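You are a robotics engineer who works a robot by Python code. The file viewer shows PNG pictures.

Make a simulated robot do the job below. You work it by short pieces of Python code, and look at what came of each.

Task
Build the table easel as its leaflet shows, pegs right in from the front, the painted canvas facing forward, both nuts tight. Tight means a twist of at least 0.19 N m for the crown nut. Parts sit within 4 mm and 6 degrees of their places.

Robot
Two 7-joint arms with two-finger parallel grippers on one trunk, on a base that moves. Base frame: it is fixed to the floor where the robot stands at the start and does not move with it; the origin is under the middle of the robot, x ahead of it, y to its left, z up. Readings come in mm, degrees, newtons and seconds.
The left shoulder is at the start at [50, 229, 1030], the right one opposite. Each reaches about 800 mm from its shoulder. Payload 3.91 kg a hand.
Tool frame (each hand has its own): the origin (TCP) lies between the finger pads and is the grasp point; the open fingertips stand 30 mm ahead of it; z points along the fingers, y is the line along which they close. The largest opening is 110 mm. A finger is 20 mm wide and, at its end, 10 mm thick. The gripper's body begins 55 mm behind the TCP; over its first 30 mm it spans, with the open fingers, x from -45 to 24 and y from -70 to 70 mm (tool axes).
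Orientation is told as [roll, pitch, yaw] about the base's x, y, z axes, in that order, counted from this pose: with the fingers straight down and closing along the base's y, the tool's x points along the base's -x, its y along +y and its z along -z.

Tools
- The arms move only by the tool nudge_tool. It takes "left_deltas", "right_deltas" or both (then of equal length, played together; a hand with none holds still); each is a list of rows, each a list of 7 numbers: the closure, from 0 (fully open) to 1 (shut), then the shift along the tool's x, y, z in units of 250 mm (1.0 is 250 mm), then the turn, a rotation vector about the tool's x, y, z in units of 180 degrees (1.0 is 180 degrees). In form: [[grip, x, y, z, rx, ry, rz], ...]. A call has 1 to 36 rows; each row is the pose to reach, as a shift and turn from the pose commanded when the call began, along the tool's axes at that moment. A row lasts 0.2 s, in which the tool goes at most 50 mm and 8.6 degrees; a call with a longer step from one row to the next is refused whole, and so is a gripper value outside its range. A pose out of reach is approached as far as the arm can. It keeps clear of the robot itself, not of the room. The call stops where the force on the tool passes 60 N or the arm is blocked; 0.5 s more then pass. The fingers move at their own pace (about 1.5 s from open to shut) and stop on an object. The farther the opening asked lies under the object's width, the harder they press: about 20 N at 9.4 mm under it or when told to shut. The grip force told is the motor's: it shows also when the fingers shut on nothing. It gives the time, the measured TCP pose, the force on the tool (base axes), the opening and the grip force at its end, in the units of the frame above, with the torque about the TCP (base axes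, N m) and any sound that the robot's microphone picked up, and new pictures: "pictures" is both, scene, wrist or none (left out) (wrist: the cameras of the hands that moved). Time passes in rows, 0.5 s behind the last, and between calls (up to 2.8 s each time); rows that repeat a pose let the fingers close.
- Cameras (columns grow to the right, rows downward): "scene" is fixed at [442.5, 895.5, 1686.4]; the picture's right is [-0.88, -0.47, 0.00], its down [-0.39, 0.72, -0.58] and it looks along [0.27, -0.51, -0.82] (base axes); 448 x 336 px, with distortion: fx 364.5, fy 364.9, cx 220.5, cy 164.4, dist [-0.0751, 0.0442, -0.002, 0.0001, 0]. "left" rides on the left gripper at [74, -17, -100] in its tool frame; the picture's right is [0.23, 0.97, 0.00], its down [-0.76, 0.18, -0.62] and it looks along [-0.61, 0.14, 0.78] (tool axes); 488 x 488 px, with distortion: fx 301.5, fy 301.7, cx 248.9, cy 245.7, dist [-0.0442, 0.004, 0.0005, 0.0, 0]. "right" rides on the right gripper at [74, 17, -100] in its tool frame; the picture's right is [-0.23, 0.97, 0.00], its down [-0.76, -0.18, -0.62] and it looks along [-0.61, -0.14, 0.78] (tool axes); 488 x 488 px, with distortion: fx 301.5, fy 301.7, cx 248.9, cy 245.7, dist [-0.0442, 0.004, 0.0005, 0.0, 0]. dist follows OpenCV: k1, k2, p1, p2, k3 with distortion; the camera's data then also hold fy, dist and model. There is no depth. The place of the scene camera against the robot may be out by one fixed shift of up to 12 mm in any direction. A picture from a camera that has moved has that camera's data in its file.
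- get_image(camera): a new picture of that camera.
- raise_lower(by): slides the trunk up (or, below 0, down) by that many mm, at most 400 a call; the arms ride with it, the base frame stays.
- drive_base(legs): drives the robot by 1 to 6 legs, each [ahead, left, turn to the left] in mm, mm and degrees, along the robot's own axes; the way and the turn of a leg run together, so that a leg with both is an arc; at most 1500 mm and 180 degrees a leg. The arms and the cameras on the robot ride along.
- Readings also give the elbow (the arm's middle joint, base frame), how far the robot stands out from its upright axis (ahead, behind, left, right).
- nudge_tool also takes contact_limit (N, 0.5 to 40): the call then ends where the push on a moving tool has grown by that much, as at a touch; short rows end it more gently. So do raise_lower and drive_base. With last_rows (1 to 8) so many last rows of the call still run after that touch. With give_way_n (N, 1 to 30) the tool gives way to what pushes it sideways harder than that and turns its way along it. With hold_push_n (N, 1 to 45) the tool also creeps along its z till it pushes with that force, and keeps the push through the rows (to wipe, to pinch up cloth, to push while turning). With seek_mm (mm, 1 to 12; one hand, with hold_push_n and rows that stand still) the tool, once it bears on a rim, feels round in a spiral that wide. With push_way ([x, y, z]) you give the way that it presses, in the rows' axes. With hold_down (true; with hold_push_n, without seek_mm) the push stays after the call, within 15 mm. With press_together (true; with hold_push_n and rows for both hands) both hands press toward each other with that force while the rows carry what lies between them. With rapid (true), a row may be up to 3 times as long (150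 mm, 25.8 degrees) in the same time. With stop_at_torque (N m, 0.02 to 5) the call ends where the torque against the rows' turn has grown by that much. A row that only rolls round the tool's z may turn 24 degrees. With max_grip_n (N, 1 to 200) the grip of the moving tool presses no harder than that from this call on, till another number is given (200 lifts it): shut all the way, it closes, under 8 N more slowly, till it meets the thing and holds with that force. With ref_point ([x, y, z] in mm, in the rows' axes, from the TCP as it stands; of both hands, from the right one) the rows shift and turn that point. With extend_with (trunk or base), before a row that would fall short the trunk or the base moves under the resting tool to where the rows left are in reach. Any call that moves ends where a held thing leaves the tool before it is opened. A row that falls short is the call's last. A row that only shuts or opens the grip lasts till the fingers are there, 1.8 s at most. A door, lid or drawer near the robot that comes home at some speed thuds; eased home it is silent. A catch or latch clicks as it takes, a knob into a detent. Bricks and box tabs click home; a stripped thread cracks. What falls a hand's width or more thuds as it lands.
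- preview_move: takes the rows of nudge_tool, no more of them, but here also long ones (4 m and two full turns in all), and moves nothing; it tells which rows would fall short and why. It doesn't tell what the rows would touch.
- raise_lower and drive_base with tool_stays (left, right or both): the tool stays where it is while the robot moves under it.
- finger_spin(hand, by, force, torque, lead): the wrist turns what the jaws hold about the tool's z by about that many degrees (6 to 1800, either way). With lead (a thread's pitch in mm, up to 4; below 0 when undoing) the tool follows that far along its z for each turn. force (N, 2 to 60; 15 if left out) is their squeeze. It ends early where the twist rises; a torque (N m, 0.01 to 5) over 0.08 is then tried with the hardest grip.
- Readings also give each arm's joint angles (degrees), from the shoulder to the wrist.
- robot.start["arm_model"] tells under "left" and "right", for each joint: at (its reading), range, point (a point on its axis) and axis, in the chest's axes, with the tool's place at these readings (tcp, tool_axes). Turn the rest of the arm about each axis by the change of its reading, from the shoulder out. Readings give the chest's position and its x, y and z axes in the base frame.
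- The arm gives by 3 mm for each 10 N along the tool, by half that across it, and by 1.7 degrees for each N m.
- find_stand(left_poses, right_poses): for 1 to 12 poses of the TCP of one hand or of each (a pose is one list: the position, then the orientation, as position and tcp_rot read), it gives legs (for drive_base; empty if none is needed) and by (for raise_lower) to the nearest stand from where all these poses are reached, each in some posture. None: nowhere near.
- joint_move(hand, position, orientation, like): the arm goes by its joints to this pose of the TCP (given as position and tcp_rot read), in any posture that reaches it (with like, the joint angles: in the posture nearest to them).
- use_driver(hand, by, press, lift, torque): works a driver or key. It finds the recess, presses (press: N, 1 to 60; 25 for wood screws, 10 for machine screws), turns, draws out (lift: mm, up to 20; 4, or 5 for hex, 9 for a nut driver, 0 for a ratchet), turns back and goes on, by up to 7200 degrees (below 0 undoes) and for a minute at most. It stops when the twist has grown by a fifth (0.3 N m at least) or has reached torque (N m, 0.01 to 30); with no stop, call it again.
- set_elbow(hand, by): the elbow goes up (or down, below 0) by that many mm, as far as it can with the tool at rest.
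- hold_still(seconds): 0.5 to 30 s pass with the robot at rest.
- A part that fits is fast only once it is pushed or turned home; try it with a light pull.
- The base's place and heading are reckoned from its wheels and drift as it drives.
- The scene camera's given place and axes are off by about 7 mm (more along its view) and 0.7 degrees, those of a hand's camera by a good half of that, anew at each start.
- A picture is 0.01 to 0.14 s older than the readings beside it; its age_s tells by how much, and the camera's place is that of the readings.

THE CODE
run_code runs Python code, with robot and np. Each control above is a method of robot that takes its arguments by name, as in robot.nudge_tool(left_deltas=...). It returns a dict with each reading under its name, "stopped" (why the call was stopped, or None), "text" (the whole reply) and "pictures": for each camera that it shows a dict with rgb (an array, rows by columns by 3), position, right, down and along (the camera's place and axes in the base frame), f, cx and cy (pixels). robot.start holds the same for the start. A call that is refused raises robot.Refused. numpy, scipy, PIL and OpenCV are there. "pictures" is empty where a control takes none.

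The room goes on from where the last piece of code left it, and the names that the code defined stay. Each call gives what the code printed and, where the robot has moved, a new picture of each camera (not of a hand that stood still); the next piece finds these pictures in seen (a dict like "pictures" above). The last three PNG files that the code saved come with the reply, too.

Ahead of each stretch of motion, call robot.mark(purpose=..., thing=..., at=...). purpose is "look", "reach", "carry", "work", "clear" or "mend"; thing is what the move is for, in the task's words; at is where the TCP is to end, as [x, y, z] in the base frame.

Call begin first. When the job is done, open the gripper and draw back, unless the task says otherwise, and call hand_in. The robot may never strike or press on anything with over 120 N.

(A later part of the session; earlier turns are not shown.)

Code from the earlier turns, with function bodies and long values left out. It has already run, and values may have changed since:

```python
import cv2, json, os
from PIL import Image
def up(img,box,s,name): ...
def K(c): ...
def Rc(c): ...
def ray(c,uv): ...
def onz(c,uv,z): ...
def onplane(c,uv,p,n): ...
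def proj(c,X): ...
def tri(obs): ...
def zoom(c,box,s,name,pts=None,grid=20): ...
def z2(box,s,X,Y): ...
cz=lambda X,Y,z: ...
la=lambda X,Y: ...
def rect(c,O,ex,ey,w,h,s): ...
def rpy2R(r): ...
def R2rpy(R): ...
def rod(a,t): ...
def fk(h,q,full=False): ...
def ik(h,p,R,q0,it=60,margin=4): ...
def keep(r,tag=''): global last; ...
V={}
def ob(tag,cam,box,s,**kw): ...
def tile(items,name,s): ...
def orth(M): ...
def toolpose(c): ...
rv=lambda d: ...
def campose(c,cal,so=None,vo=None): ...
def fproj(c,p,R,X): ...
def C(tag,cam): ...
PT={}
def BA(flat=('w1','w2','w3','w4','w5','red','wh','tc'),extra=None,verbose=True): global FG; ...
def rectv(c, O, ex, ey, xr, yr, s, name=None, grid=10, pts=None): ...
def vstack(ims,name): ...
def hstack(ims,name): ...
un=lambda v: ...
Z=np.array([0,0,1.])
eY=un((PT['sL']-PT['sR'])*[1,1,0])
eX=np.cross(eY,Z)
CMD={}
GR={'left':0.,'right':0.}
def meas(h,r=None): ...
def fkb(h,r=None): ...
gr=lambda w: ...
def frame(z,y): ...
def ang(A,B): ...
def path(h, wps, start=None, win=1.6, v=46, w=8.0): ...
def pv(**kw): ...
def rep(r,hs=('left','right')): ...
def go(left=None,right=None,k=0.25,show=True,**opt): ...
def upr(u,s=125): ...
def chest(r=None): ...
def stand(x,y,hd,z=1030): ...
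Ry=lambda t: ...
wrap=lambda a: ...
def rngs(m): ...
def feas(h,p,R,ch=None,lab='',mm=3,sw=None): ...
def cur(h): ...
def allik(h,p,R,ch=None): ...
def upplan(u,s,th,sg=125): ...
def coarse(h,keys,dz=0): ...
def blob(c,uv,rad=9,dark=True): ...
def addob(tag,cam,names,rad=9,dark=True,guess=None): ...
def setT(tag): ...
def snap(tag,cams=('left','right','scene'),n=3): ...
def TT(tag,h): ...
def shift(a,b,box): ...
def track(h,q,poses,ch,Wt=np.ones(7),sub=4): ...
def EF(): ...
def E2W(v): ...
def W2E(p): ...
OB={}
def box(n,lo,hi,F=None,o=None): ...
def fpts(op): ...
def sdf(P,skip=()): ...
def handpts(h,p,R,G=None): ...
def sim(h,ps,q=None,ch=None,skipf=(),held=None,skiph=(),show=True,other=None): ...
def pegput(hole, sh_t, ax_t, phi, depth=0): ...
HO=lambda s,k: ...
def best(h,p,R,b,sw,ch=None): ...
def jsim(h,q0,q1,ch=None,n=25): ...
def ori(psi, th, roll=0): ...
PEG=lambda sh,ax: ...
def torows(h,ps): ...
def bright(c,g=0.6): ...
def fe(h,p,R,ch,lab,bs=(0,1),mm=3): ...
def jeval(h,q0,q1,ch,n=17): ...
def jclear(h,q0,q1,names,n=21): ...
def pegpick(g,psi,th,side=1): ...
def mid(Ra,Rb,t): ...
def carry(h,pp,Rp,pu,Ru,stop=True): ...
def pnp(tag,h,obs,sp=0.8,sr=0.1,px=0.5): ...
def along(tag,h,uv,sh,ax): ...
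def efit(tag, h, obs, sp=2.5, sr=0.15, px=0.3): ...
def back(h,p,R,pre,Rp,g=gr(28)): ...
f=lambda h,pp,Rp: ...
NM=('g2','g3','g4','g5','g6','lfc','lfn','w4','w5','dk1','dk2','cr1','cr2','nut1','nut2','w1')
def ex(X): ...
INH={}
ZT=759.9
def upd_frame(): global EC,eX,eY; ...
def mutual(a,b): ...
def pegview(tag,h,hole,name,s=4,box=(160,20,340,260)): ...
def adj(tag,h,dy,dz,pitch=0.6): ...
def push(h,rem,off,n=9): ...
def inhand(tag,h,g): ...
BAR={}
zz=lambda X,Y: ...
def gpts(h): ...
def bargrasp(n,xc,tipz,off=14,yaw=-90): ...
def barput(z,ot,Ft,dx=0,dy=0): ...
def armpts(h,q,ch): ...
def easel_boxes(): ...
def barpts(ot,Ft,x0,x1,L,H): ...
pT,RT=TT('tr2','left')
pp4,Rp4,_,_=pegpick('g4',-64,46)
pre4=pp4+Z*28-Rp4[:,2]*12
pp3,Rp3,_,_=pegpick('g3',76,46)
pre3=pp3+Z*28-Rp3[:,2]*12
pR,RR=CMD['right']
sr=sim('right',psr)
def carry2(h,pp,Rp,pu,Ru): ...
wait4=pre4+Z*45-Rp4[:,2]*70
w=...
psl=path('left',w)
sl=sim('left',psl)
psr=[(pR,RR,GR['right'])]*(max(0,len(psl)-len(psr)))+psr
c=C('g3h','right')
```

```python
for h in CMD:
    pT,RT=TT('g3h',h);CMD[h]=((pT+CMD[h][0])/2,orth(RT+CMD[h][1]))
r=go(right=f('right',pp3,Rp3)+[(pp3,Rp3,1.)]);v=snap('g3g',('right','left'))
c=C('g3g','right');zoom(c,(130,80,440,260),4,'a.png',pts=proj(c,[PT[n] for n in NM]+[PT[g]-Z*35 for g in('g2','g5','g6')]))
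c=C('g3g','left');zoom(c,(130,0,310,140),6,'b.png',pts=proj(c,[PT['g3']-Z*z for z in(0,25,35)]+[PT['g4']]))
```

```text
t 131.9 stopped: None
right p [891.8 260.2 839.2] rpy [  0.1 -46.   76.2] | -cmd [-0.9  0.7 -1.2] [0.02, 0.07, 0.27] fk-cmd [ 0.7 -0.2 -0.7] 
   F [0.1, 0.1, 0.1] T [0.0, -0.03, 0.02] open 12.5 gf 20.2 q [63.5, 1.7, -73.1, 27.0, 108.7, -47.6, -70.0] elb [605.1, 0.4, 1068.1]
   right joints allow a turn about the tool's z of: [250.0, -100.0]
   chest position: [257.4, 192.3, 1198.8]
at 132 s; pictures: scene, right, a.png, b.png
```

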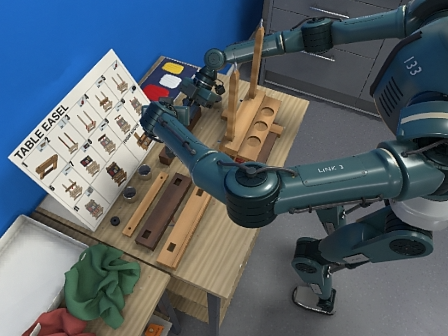

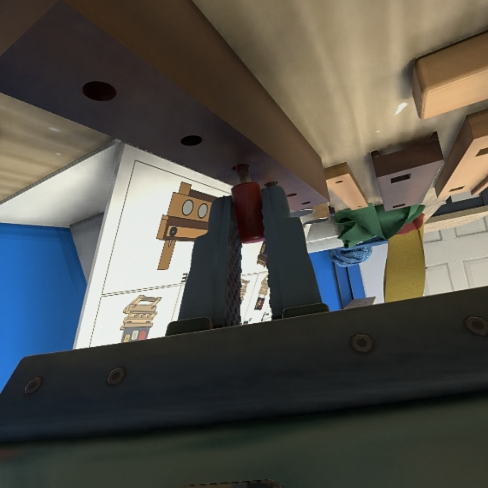

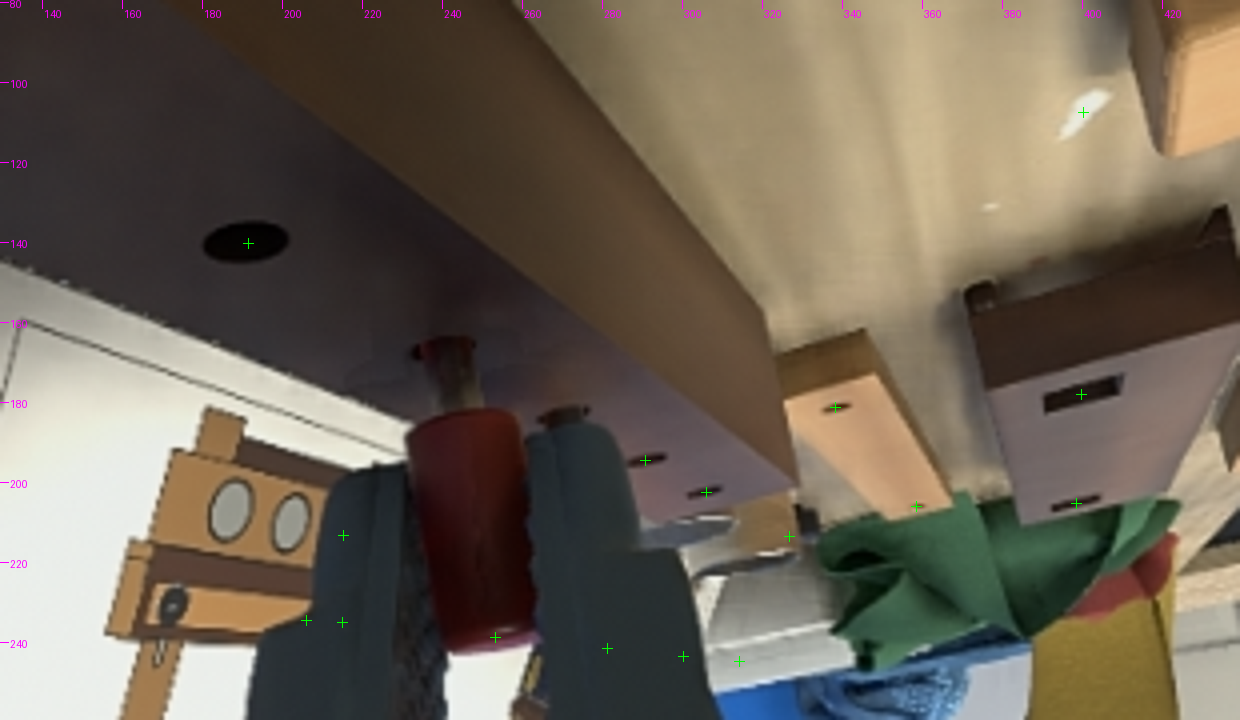

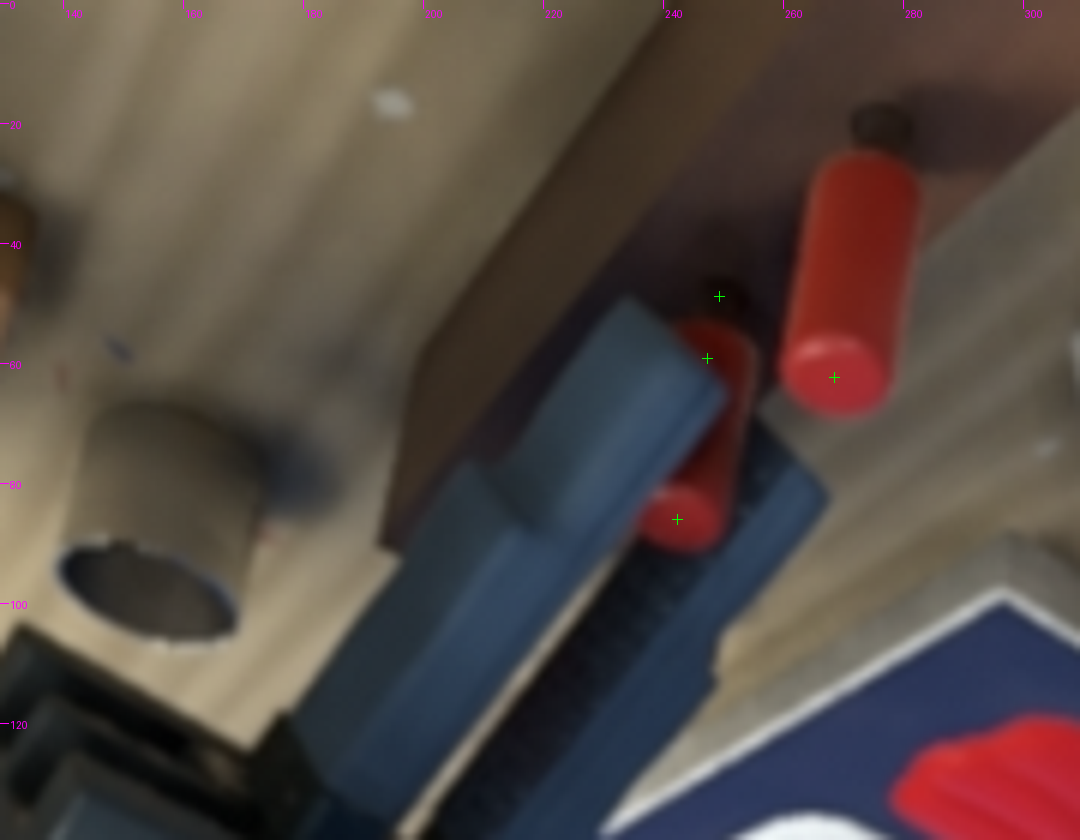

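```python
zz=lambda X,Y:z2((130,80),4,X,Y)
c=V['g3g']['right']
pnp('g3g','right',[(PT['g2']-Z*35,zz(246,241)),(PT['g1']-Z*35,blob(c,(99,91),21)),(PT['g5']-Z*35,zz(645,460)),(PT['g6']-Z*35,zz(705,492)),(PT['w4'],zz(1084,113)),(PT['dk1'],zz(1083,393)),(PT['dk2'],zz(1076,503)),(PT['cr1'],zz(836,407))])
inhand('g3g','right','g3')
pur,Rur=pegput(HO(-1,2)+Z*.8,*INH['right'],0,-57)
psr=path('right',carry2('right',*CMD['right'],pur,Rur));sim('right',psr,skipf=('pegs',),held=PEG(*INH['right']),skiph=('pegs','rack','table'))
pL,RL=CMD['left']
psl=path('left',[(pre4+Z*12-Rp4[:,2]*12,Rp4,None,.5),(pre4,Rp4,None,.3),(pp4+Z*12-Rp4[:,2]*6,Rp4,None,.3),(pp4,Rp4,None,.2)]);psl=[(pL,RL,GR['left'])]*max(8,len(psr)-len(psl))+psl
sim('left',psl,skipf=('pegs',));print(mutual(psl,psr))
q=pv(left=psl,right=psr+[(pur+eX*57,Rur,1)])
if 'every row' in q['text']:
    robot.mark(purpose='carry',thing='last two pegs',at=(pur+eX*57).tolist())
    n=max(len(psl),len(psr));psl=psl+[psl[-1]]*(n-len(psl))+[(pp4,Rp4,1.)]
    r=go(left=psl,right=psr);v=snap('g4g')
    c=C('g4g','left');zoom(c,(80,90,440,260),4,'a.png',pts=proj(c,[PT[n] for n in NM]+[PT[g]-Z*35 for g in('g1','g2','g3','g5','g6')]))
    pegview('g4g','right',HO(-1,2),'b.png')
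```

```text
pnp [-0.09, 0.07, 0.03, 0.01, -0.02, -0.03] res [0.2, 0.4, -0.1, -0.3, 0.0, -0.0, 0.3, 0.0, -0.2, -0.2, -0.3, 0.2, 0.1, -0.0, -0.1, -0.0]
right [11.8 -0.4 31.1] [0.72, 0.0, 0.694]
right 24 rows err 0.0 margin 4 (j4 row 19) arm (31.7, 'upR', 13, 0) hand (42.3, 'upR', 0, 15) fing (20.1, 'rack', 28, 0) held (4.0, 'upR', 2, 23) qend [73, 34, -109, 136, 18, -94, -73]
left 24 rows err 0.0 margin 28 (j5 row 23) arm (123.1, 'upL', 10, 23) hand (53.2, 'pegL', 90, 22) fing (13.2, 'rack', 18, 23) held None qend [70, 18, -97, 42, 136, -41, -74]
88.0
25 rows: every row is in reach
t 137.8 stopped: None
left p [886.6 325.6 841.5] rpy [ -0.1 -46.1 -63.8] | -cmd [-0.7  1.2  1.1] [-0.12, 0.02, 0.13] fk-cmd [-1.6  1.4  0.4] 
   F [0.5, 0.6, 0.1] T [0.01, 0.01, -0.02] open 12.8 gf 19.7 q [69.6, 18.8, -96.5, 42.5, 134.8, -40.7, -73.4] elb [559.5, 529.6, 1090.7]
right p [636.4 125.9 926.1] rpy [   0.    43.8 -174.7] | -cmd [1.  0.6 1.2] [-0.01, 0.16, 0.04] fk-cmd [0.1 0.4 0.6] 
   F [0.0, 0.6, -0.3] T [-0.01, -0.02, 0.02] open 12.6 gf 19.8 q [76.0, 33.7, -110.3, 135.7, 19.5, -93.4, -71.3] elb [593.0, -164.4, 1127.0]
   left joints allow a turn about the tool's z of: [100.0, -250.0]
   right joints allow a turn about the tool's z of: [280.0, -140.0]
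   chest position: [256.2, 193.3, 1197.4]
right tip [-18.6 -89.6 151.4] axis [1.0, 0.0, -0.002] T-cmd [0.2 0.3 0.5]
at 138 s; pictures: scene, right, left, a.png, b.png
```

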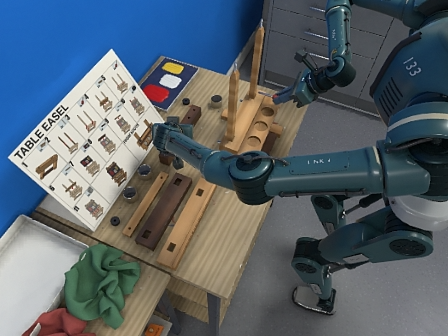

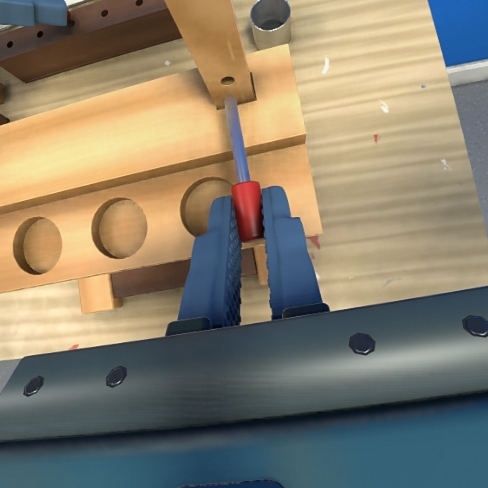

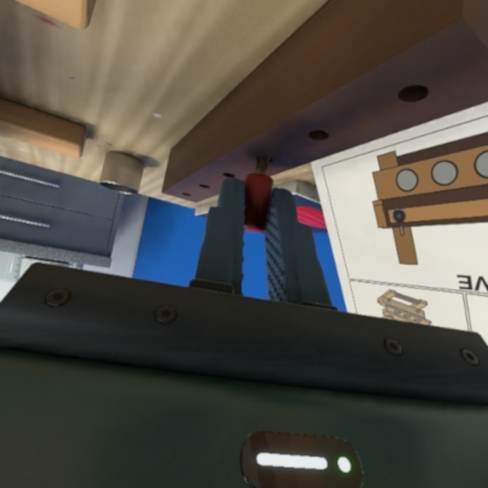

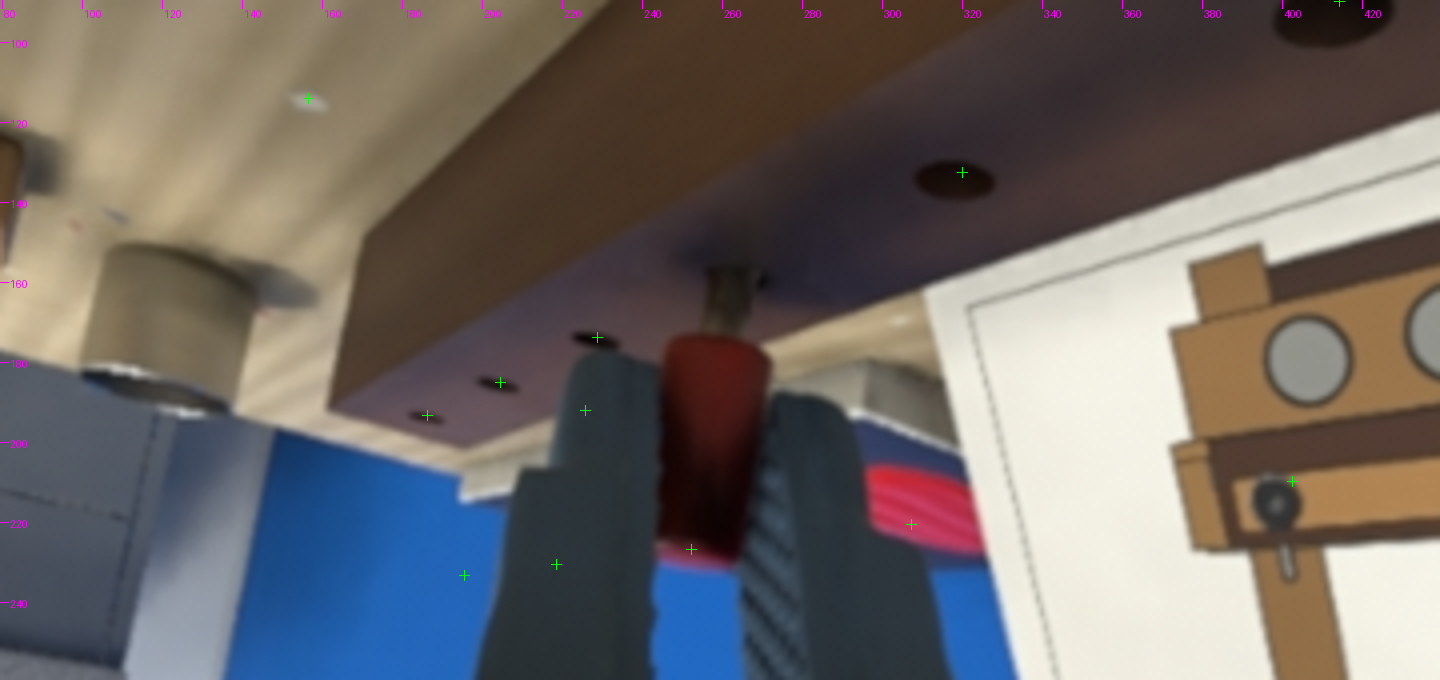

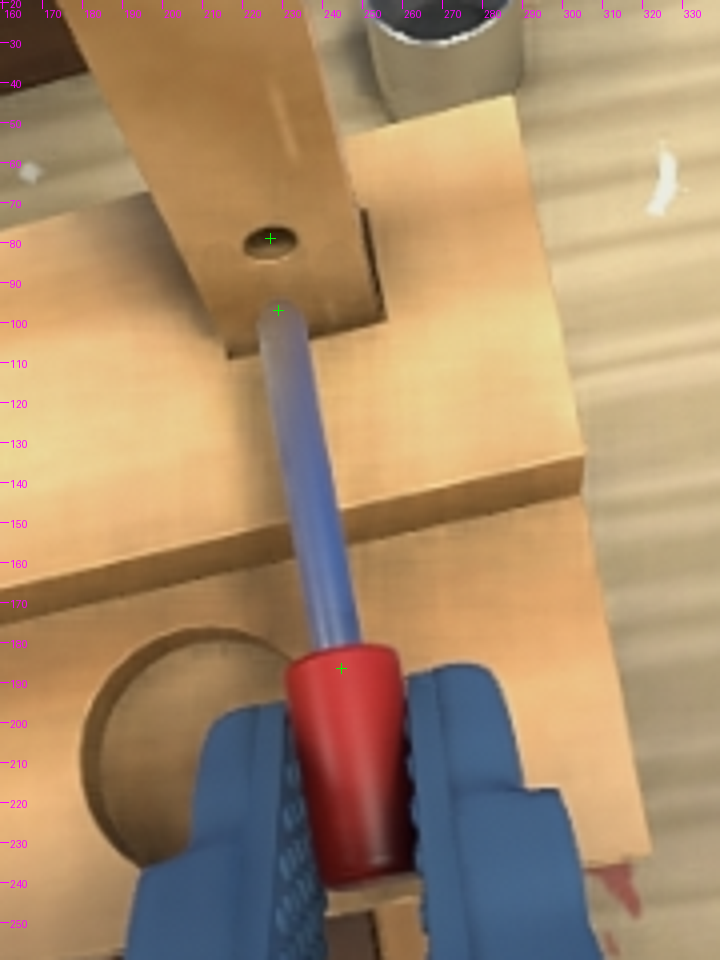

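```python
zz=lambda X,Y:z2((80,90),4,X,Y);c=V['g4g']['left']
pnp('g4g','left',[(PT['w5'],zz(309,101)),(PT['g5']-Z*35,zz(955,180)),(PT['g6']-Z*35,blob(c,(413,93),19)),(PT['g3']-Z*35,zz(596,341)),(PT['g2']-Z*35,zz(498,384)),(PT['g1']-Z*35,zz(427,418))])
inhand('g4g','left','g4')
pul,Rul=pegput(HO(1,2)+Z*.8,*INH['left'],0,-57)
psl=path('left',carry2('left',*CMD['left'],pul,Rul));sim('left',psl,skipf=('pegs',),held=PEG(*INH['left']),skiph=('pegs','rack','table'));print(mutual(psl,[CMD['right']]))
q=pv(left=psl+[(pul+eX*57,Rul,1)])
def cross(tag,h,hole,name):
    o='left' if h=='right' else 'right';c=C(tag,o);pT,RT=TT(tag,h);sh,ax=INH[h];pr=proj(c,[hole]+[pT+RT@(sh+ax*t) for t in(0,43)]);print(h,'seen from',o,pr.tolist())
    x0=int(np.clip(pr[:,0].min()-22,0,430));y0=int(max(pr[:,1].min()-14,0));zoom(c,(x0,y0,x0+58,y0+110),9,name,grid=10,pts=pr)
if 'every row' in q['text']:
    robot.mark(purpose='carry',thing='last peg',at=(pul+eX*57).tolist())
    r=go(left=psl);v=snap('g4o',n=5)
    pegview('g4o','left',HO(1,2),'_a.png');pegview('g4o','right',HO(-1,2),'_b.png');hstack([Image.open('_a.png'),Image.open('_b.png')],'a.png')
    cross('g4o','left',HO(1,2),'_a.png');cross('g4o','right',HO(-1,2),'_b.png');hstack([Image.open('_a.png'),Image.open('_b.png')],'b.png');os.remove('_a.png');os.remove('_b.png')
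```

```text
pnp [-0.03, 0.53, -0.57, -0.07, 0.01, 0.01] res [-0.3, 0.1, 0.8, 0.0, -0.3, -0.2, -0.2, -0.0, 0.3, 0.3, -0.1, -0.0]
left [11.   0.4 33.3] [0.722, 0.001, 0.692]
left 23 rows err 0.0 margin 5 (j4 row 18) arm (124.5, 'upL', 9, 0) hand (41.8, 'upL', 42, 14) fing (20.9, 'rack', 28, 0) held (4.0, 'upL', 2, 22) qend [97, 18, -129, 134, 31, -86, -48]
40.0
24 rows: every row is in reach
t 142.7 stopped: None
left p [617.  304.3 927.2] rpy [  -0.4   43.9 -174.9] | -cmd [-1.  -0.2  0.1] [0.3, -0.06, 0.11] fk-cmd [-0.9 -0.6  0.8] 
   F [-0.3, 0.1, -0.2] T [-0.02, 0.0, -0.01] open 12.4 gf 20.1 q [95.9, 18.5, -128.0, 134.3, 30.6, -87.7, -48.9] elb [577.6, 533.7, 1217.5]
   left joints allow a turn about the tool's z of: [150.0, -310.0]
   chest position: [257.3, 192.6, 1199.6]
left tip [-20.   89.8 150.7] axis [1.0, 0.002, 0.001] T-cmd [-0.8 -0.3 -0.3]
right tip [-18.3 -89.8 151.7] axis [1.0, 0.0, -0.002] T-cmd [0.6 0.1 0.8]
left seen from right [[-59.6578886010943, 163.26100060853446], [-56.48372183468135, 257.8846699399587], [-59.96110244374651, 186.6503274318962]]
right seen from left [[553.066150928292, 153.60046594641616], [552.6006802242015, 241.5744877335663], [555.2582305550413, 172.8283983854046]]
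at 143 s; pictures: scene, left, a.png, b.png
```

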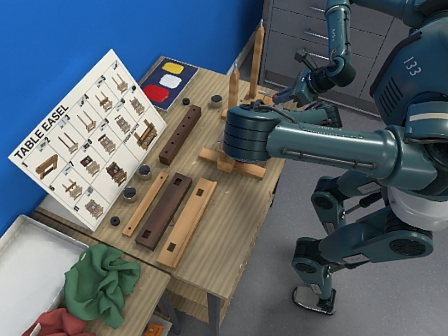

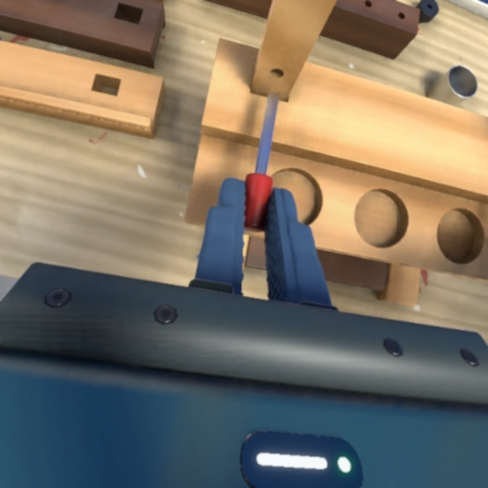

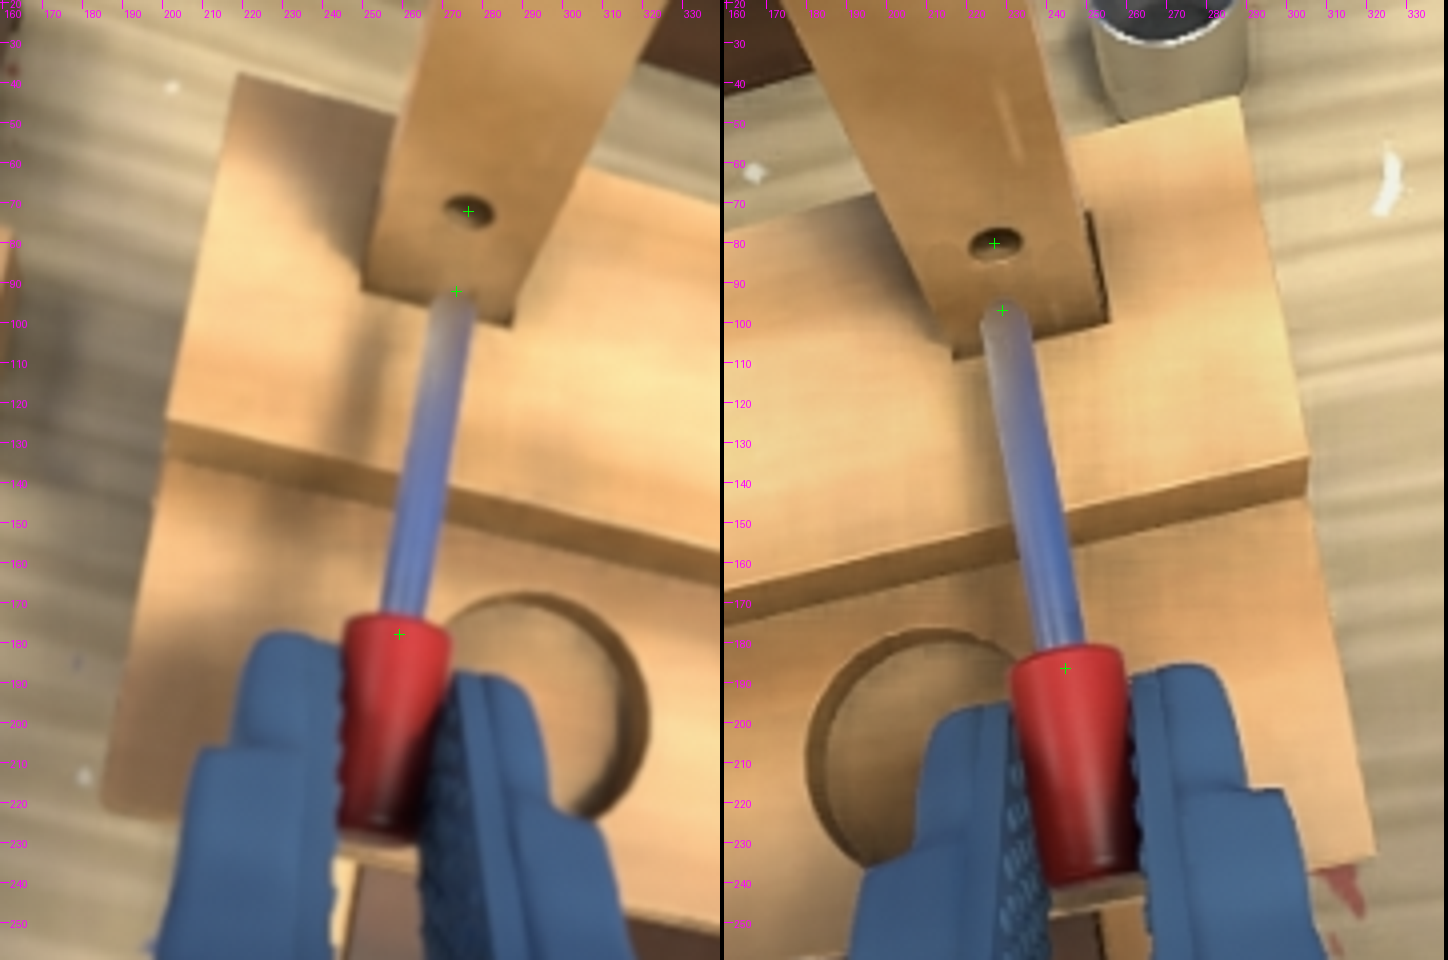

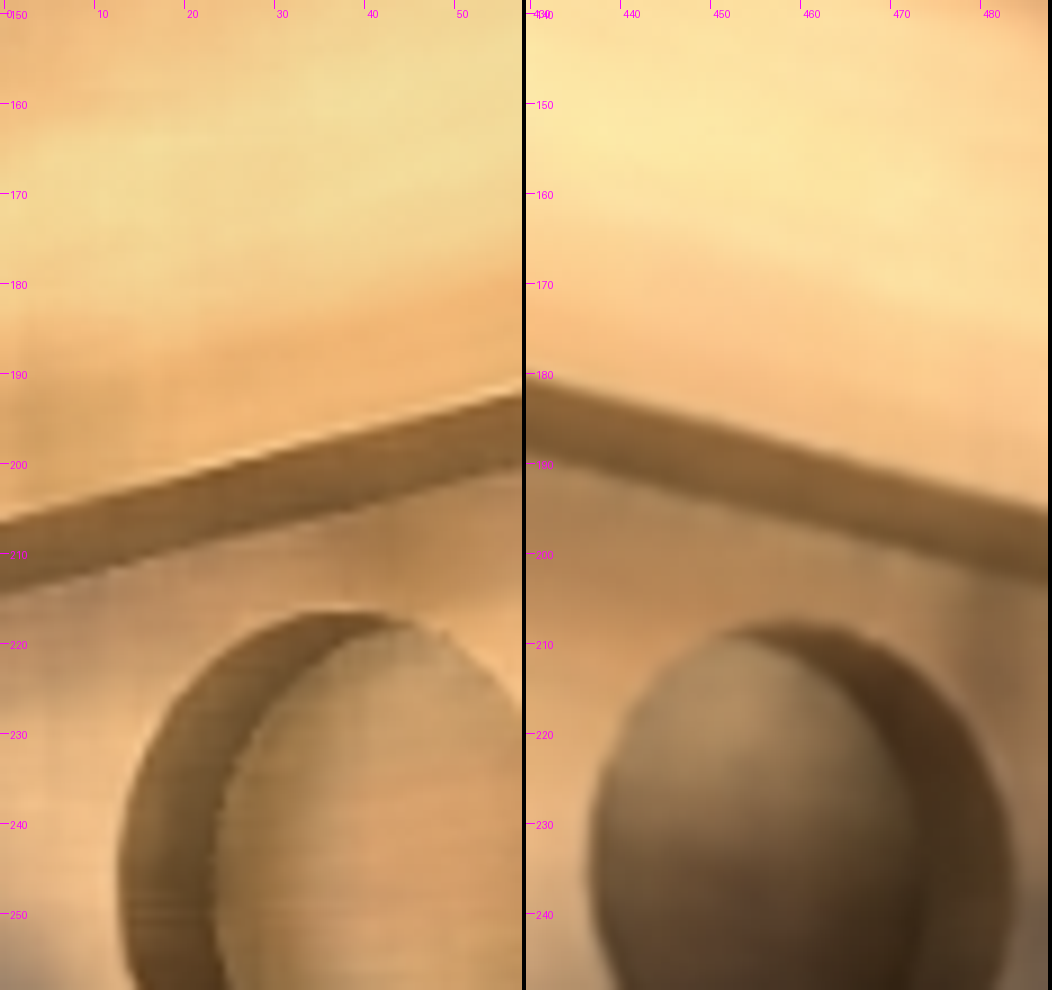

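```python
def enh(c):
    a=c['rgb'].astype(float);x=a[...,2]/(a[...,0]+1);x=np.clip((x-.3)/.6,0,1);return (np.dstack([x]*3)*255).astype(np.uint8)
tile([(enh(V[t]['right']),(218,86,243,116)) for t in('g1o','g26o','g4o')]+[(enh(V[t]['left']),(261,82,286,112)) for t in('g26o','g5o','g4o')],'a.png',10)
tile([(V[t]['right'],(226,172,266,250)) for t in('g1o','g26o','g4o')]+[(V[t]['left'],(238,164,278,242)) for t in('g26o','g5o','g4o')],'b.png',6.25)
```

```text
at 143 s; pictures: a.png, b.png
```

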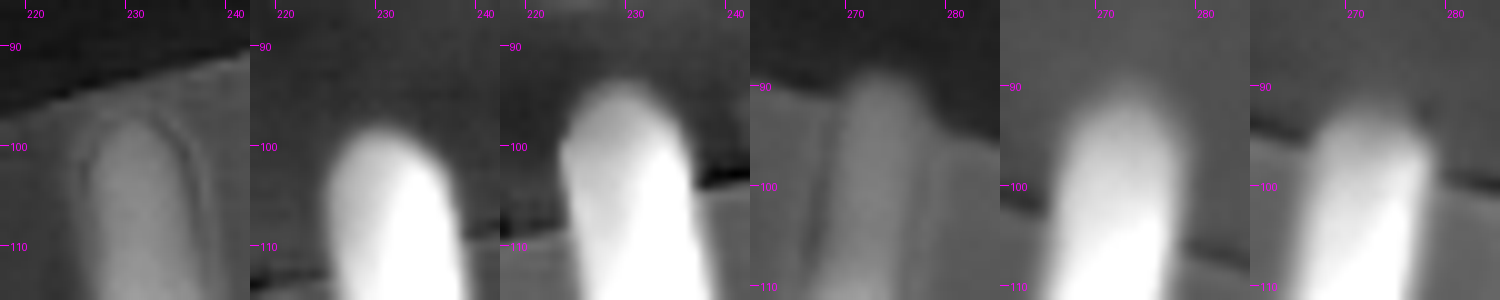

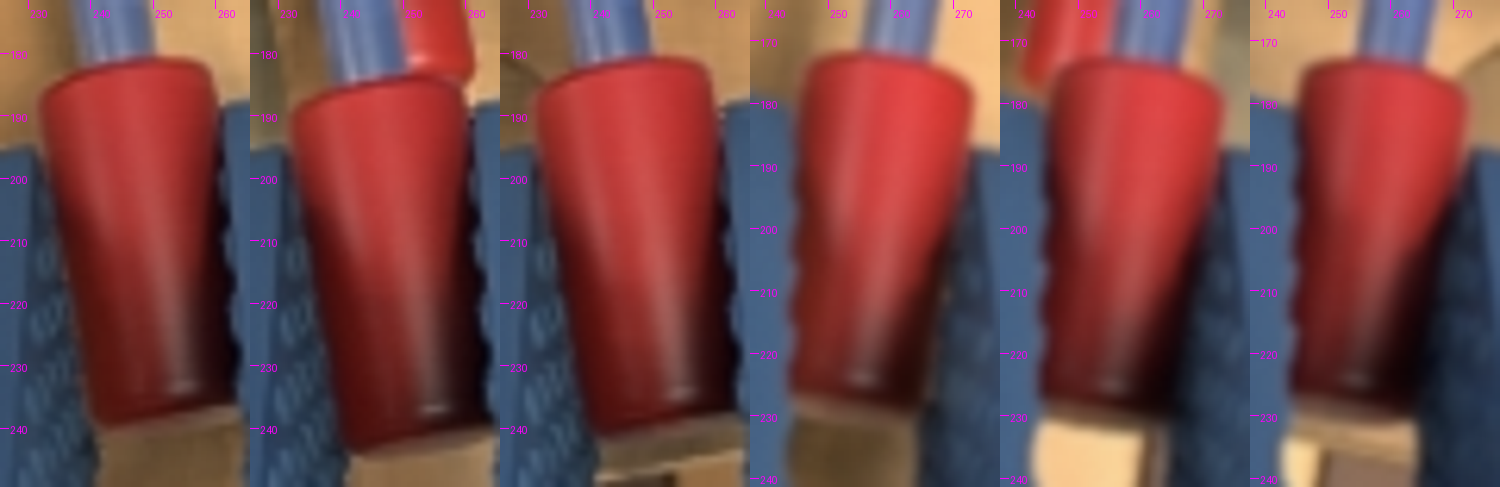

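```python
pl,Rl=adj('g4o','left',-.25,.2,pitch=.6);pr_,Rr=adj('g4o','right',0,-1.8,pitch=-1.2)
ds=np.array((3,6,9,11,13,15,17,19,20,20,20,20.))
robot.mark(purpose='work',thing='last two pegs',at=(pr_+eX*57).tolist())
r=go(left=[(pl+eX*d,Rl,1) for d in ds],right=[(pr_+eX*(d-1.5),Rr,1) for d in ds],contact_limit=4,k=0)
print(r.get('left_mean force'),r.get('right_mean force'))
v=snap('g4i');pegview('g4i','left',HO(1,2),'a.png',box=(220,60,320,160),s=7);pegview('g4i','right',HO(-1,2),'b.png',box=(180,60,280,160),s=7)
```

```text
t 145.3 stopped: None
left p [636.9 304.9 927.2] rpy [  -0.6   44.3 -174.9] | -cmd [ 0.2 -0.7  0.9] [0.19, 0.19, 0.16] fk-cmd [ 1.  -0.4  1.7] 
   F [-1.1, 0.5, -0.1] T [0.01, 0.0, 0.05] open 12.4 gf 19.9 q [96.8, 19.4, -127.9, 131.2, 30.9, -84.5, -51.3] elb [577.5, 537.0, 1221.2]
right p [653.4 128.7 925.3] rpy [  -0.2   42.8 -174.9] | -cmd [-1.5  1.4 -0.5] [0.1, -0.14, -0.04] fk-cmd [-0.6  0.2  1. ] 
   F [-0.7, -1.3, -0.3] T [0.0, 0.05, -0.06] open 12.6 gf 19.8 q [77.8, 34.0, -109.6, 132.6, 22.7, -89.5, -72.9] elb [595.4, -165.1, 1132.8]
   left joints allow a turn about the tool's z of: [140.0, -320.0]
   right joints allow a turn about the tool's z of: [280.0, -140.0]
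   chest position: [257.3, 192.6, 1199.6]
[-0.01, 0.89, -0.15] [-0.42, -0.53, -0.54]
left tip [  0.   89.5 151.3] axis [1.0, 0.003, 0.01] T-cmd [ 0.1 -0.3  0.5]
right tip [ -0.3 -89.3 150. ] axis [1.0, -0.001, -0.022] T-cmd [-0.6  0.5  0. ]
at 145 s; pictures: scene, right, left, a.png, b.png
```

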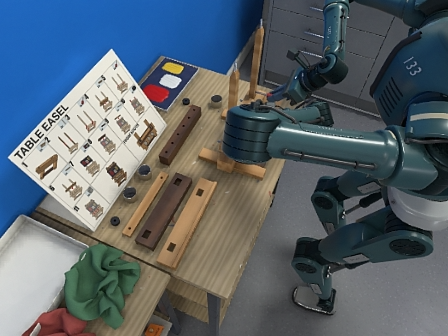

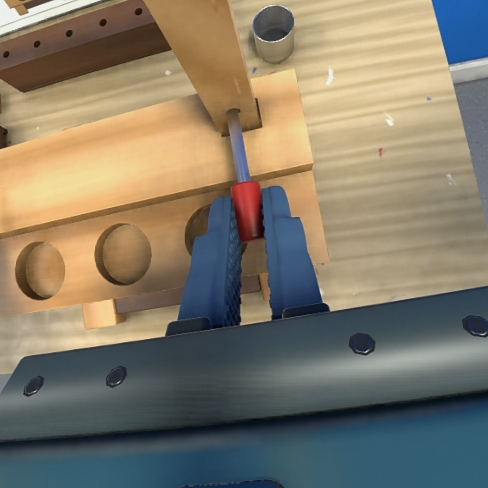

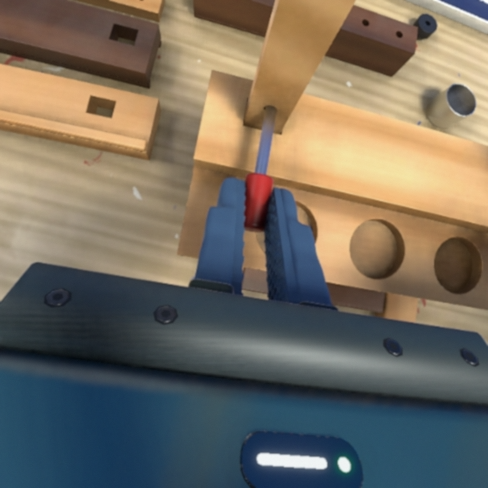

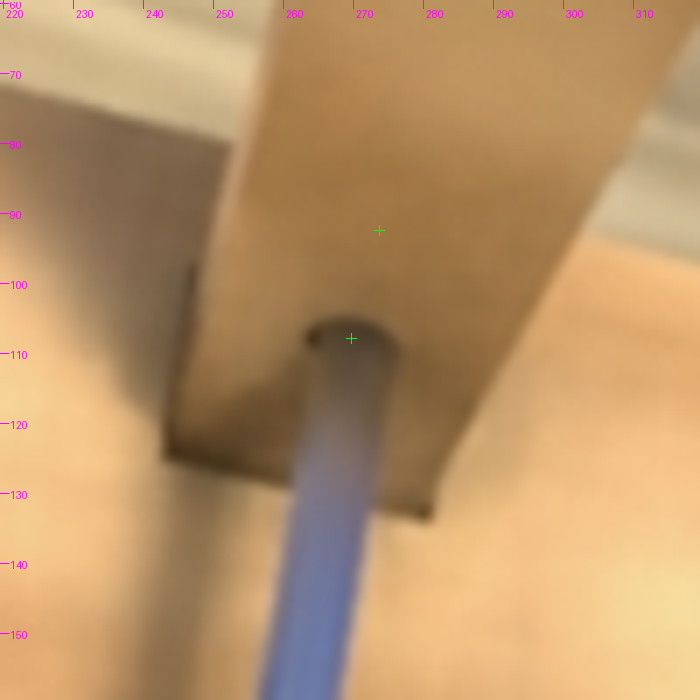

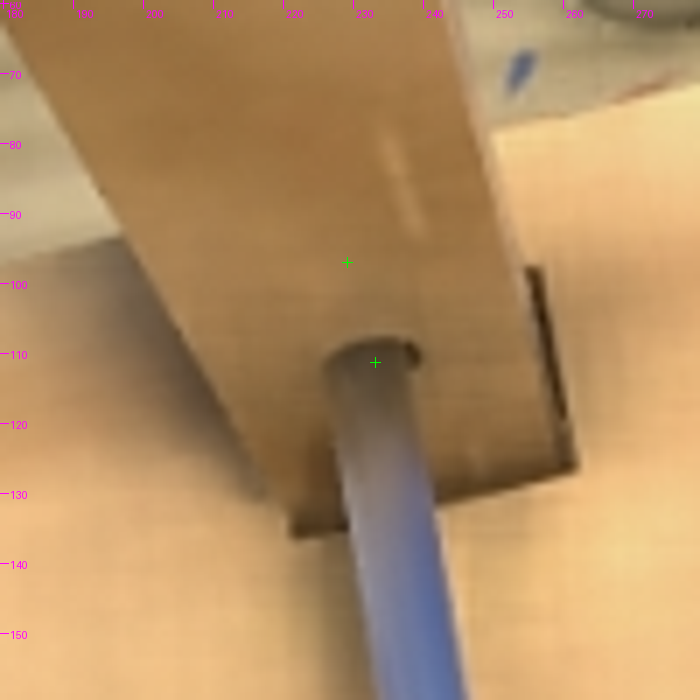

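```python
rl=along('g4i','left',(269.9,108.8),*INH['left']);rr=along('g4i','right',(232.6,111.4),*INH['right']);print(rl,rr)
r=go(left=push('left',rl,eY*.6),right=push('right',rr,-eY*.6-Z*.2),contact_limit=5,k=0)
print(r.get('left_mean force'),r.get('right_mean force'))
v=snap('g4j');pegview('g4j','left',HO(1,2),'a.png',box=(160,90,340,260),s=5);pegview('g4j','right',HO(-1,2),'b.png',box=(160,90,340,260),s=5)
```

```text
36.792619511740185 38.21669116192409
t 148.3 stopped: None
left p [673.5 309.2 927.6] rpy [  -0.6   44.3 -174.9] | -cmd [-0.8 -0.5  1.3] [0.19, 0.19, 0.16] fk-cmd [ 0.5 -1.4  1. ] 
   F [-0.3, 0.1, -0.5] T [0.03, -0.03, 0.0] open 12.4 gf 19.9 q [98.0, 20.9, -127.6, 125.2, 32.0, -78.0, -56.1] elb [573.7, 545.3, 1226.3]
right p [692.2 131.8 924.5] rpy [  -0.3   42.6 -174.9] | -cmd [-1.8  1.5 -1.1] [0.15, 0.07, 0.03] fk-cmd [-0.2  0.6  0.9] 
   F [-2.5, -1.3, -2.6] T [-0.04, 0.1, -0.03] open 12.6 gf 20.2 q [79.3, 34.4, -107.9, 125.9, 25.4, -83.2, -77.1] elb [596.4, -168.3, 1142.8]
   left joints allow a turn about the tool's z of: [140.0, -320.0]
   right joints allow a turn about the tool's z of: [290.0, -130.0]
   chest position: [257.2, 192.6, 1199.6]
[0.12, 0.44, 0.08] [-2.0, -0.83, -2.14]
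left tip [ 37.3  90.  151.1] axis [1.0, 0.003, 0.009] T-cmd [-0.4 -0.3  0.3]
right tip [ 38.9 -89.5 149.4] axis [1.0, -0.0, -0.023] T-cmd [-0.6  1.  -0.3]
at 148 s; pictures: scene, right, left, a.png, b.png
```

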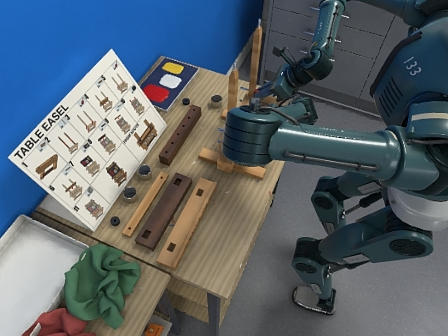

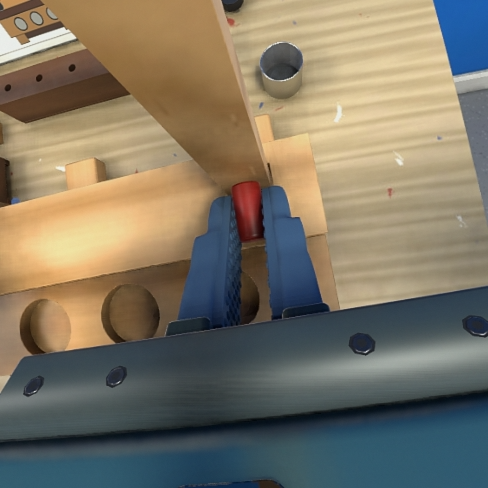

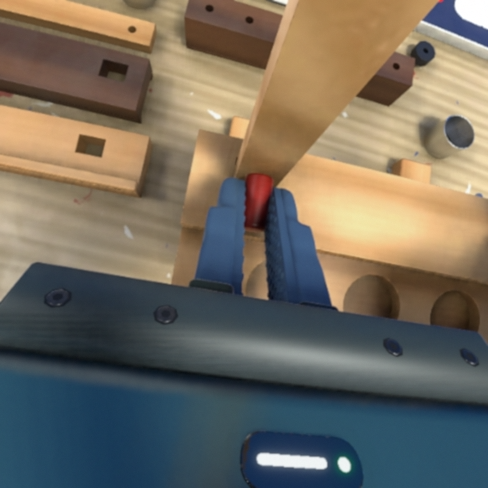

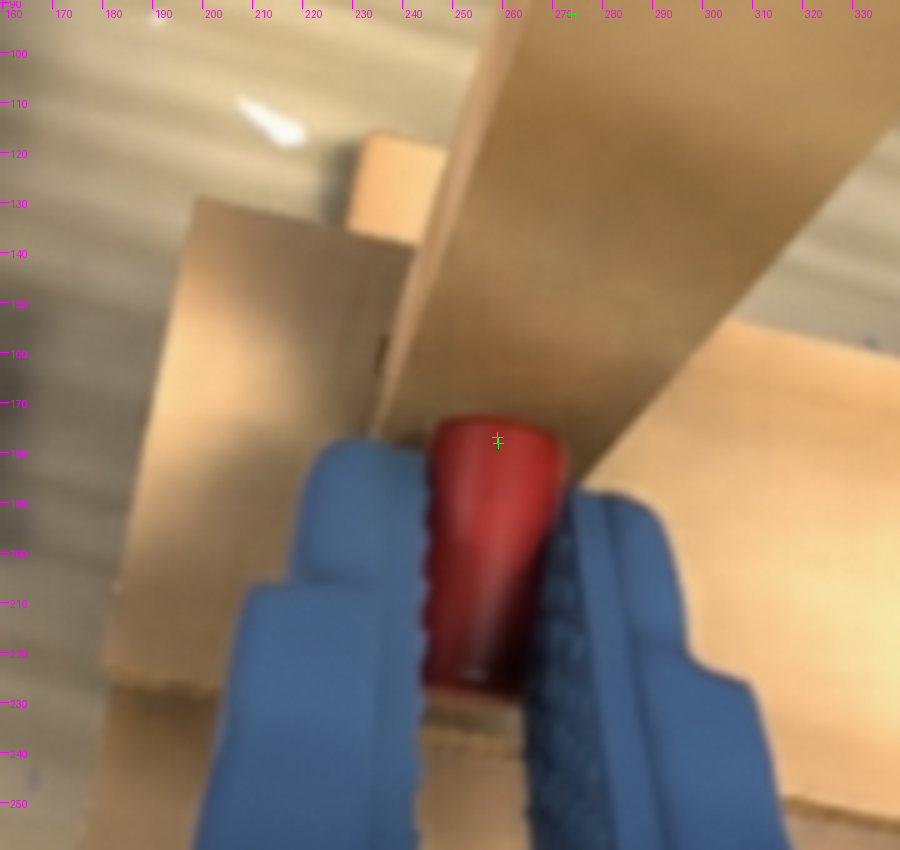

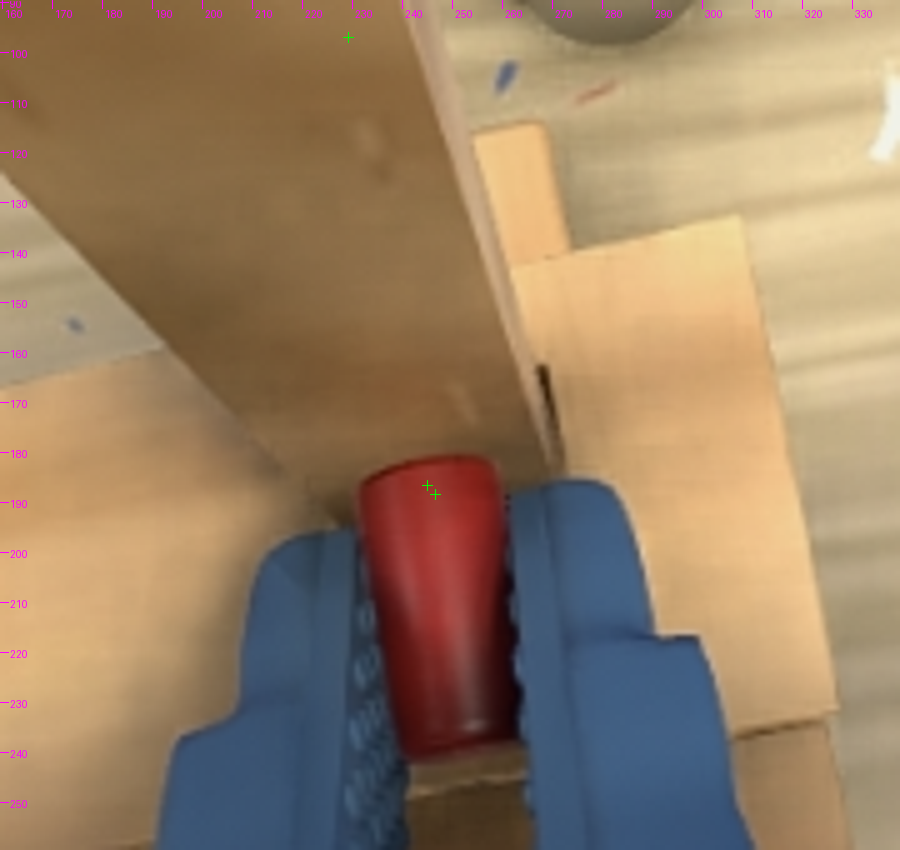

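```python
zoom(V['tr1']['left'],(350,115,488,280),6,'a.png',grid=10)
hs=[]
zoom(V['g5h']['right'],(0,0,130,200),5,'_a.png',grid=10);zoom(V['up']['right'],(130,20,300,130),5,'_b.png',grid=10);hstack([Image.open('_a.png'),Image.open('_b.png')],'b.png')
o_,F=BAR['ledge'];o_=np.r_[o_[:2],ZT];ims=[rectv(C(t,'left'),o_-F[:,1]*138,F[:,0],Z,(-45,30),(-5,35),8,grid=5) for t in('g26j','g5k')]
o_,F=BAR['dark'];o_=np.r_[o_[:2],ZT];ims+=[rectv(C(t,'right'),o_-F[:,1]*125,F[:,0],Z,(-45,30),(-5,35),8,grid=5) for t in('g3g',)]
vstack(ims,'c.png');os.remove('_a.png');os.remove('_b.png')
```

```text
at 148 s; pictures: a.png, b.png, c.png
```

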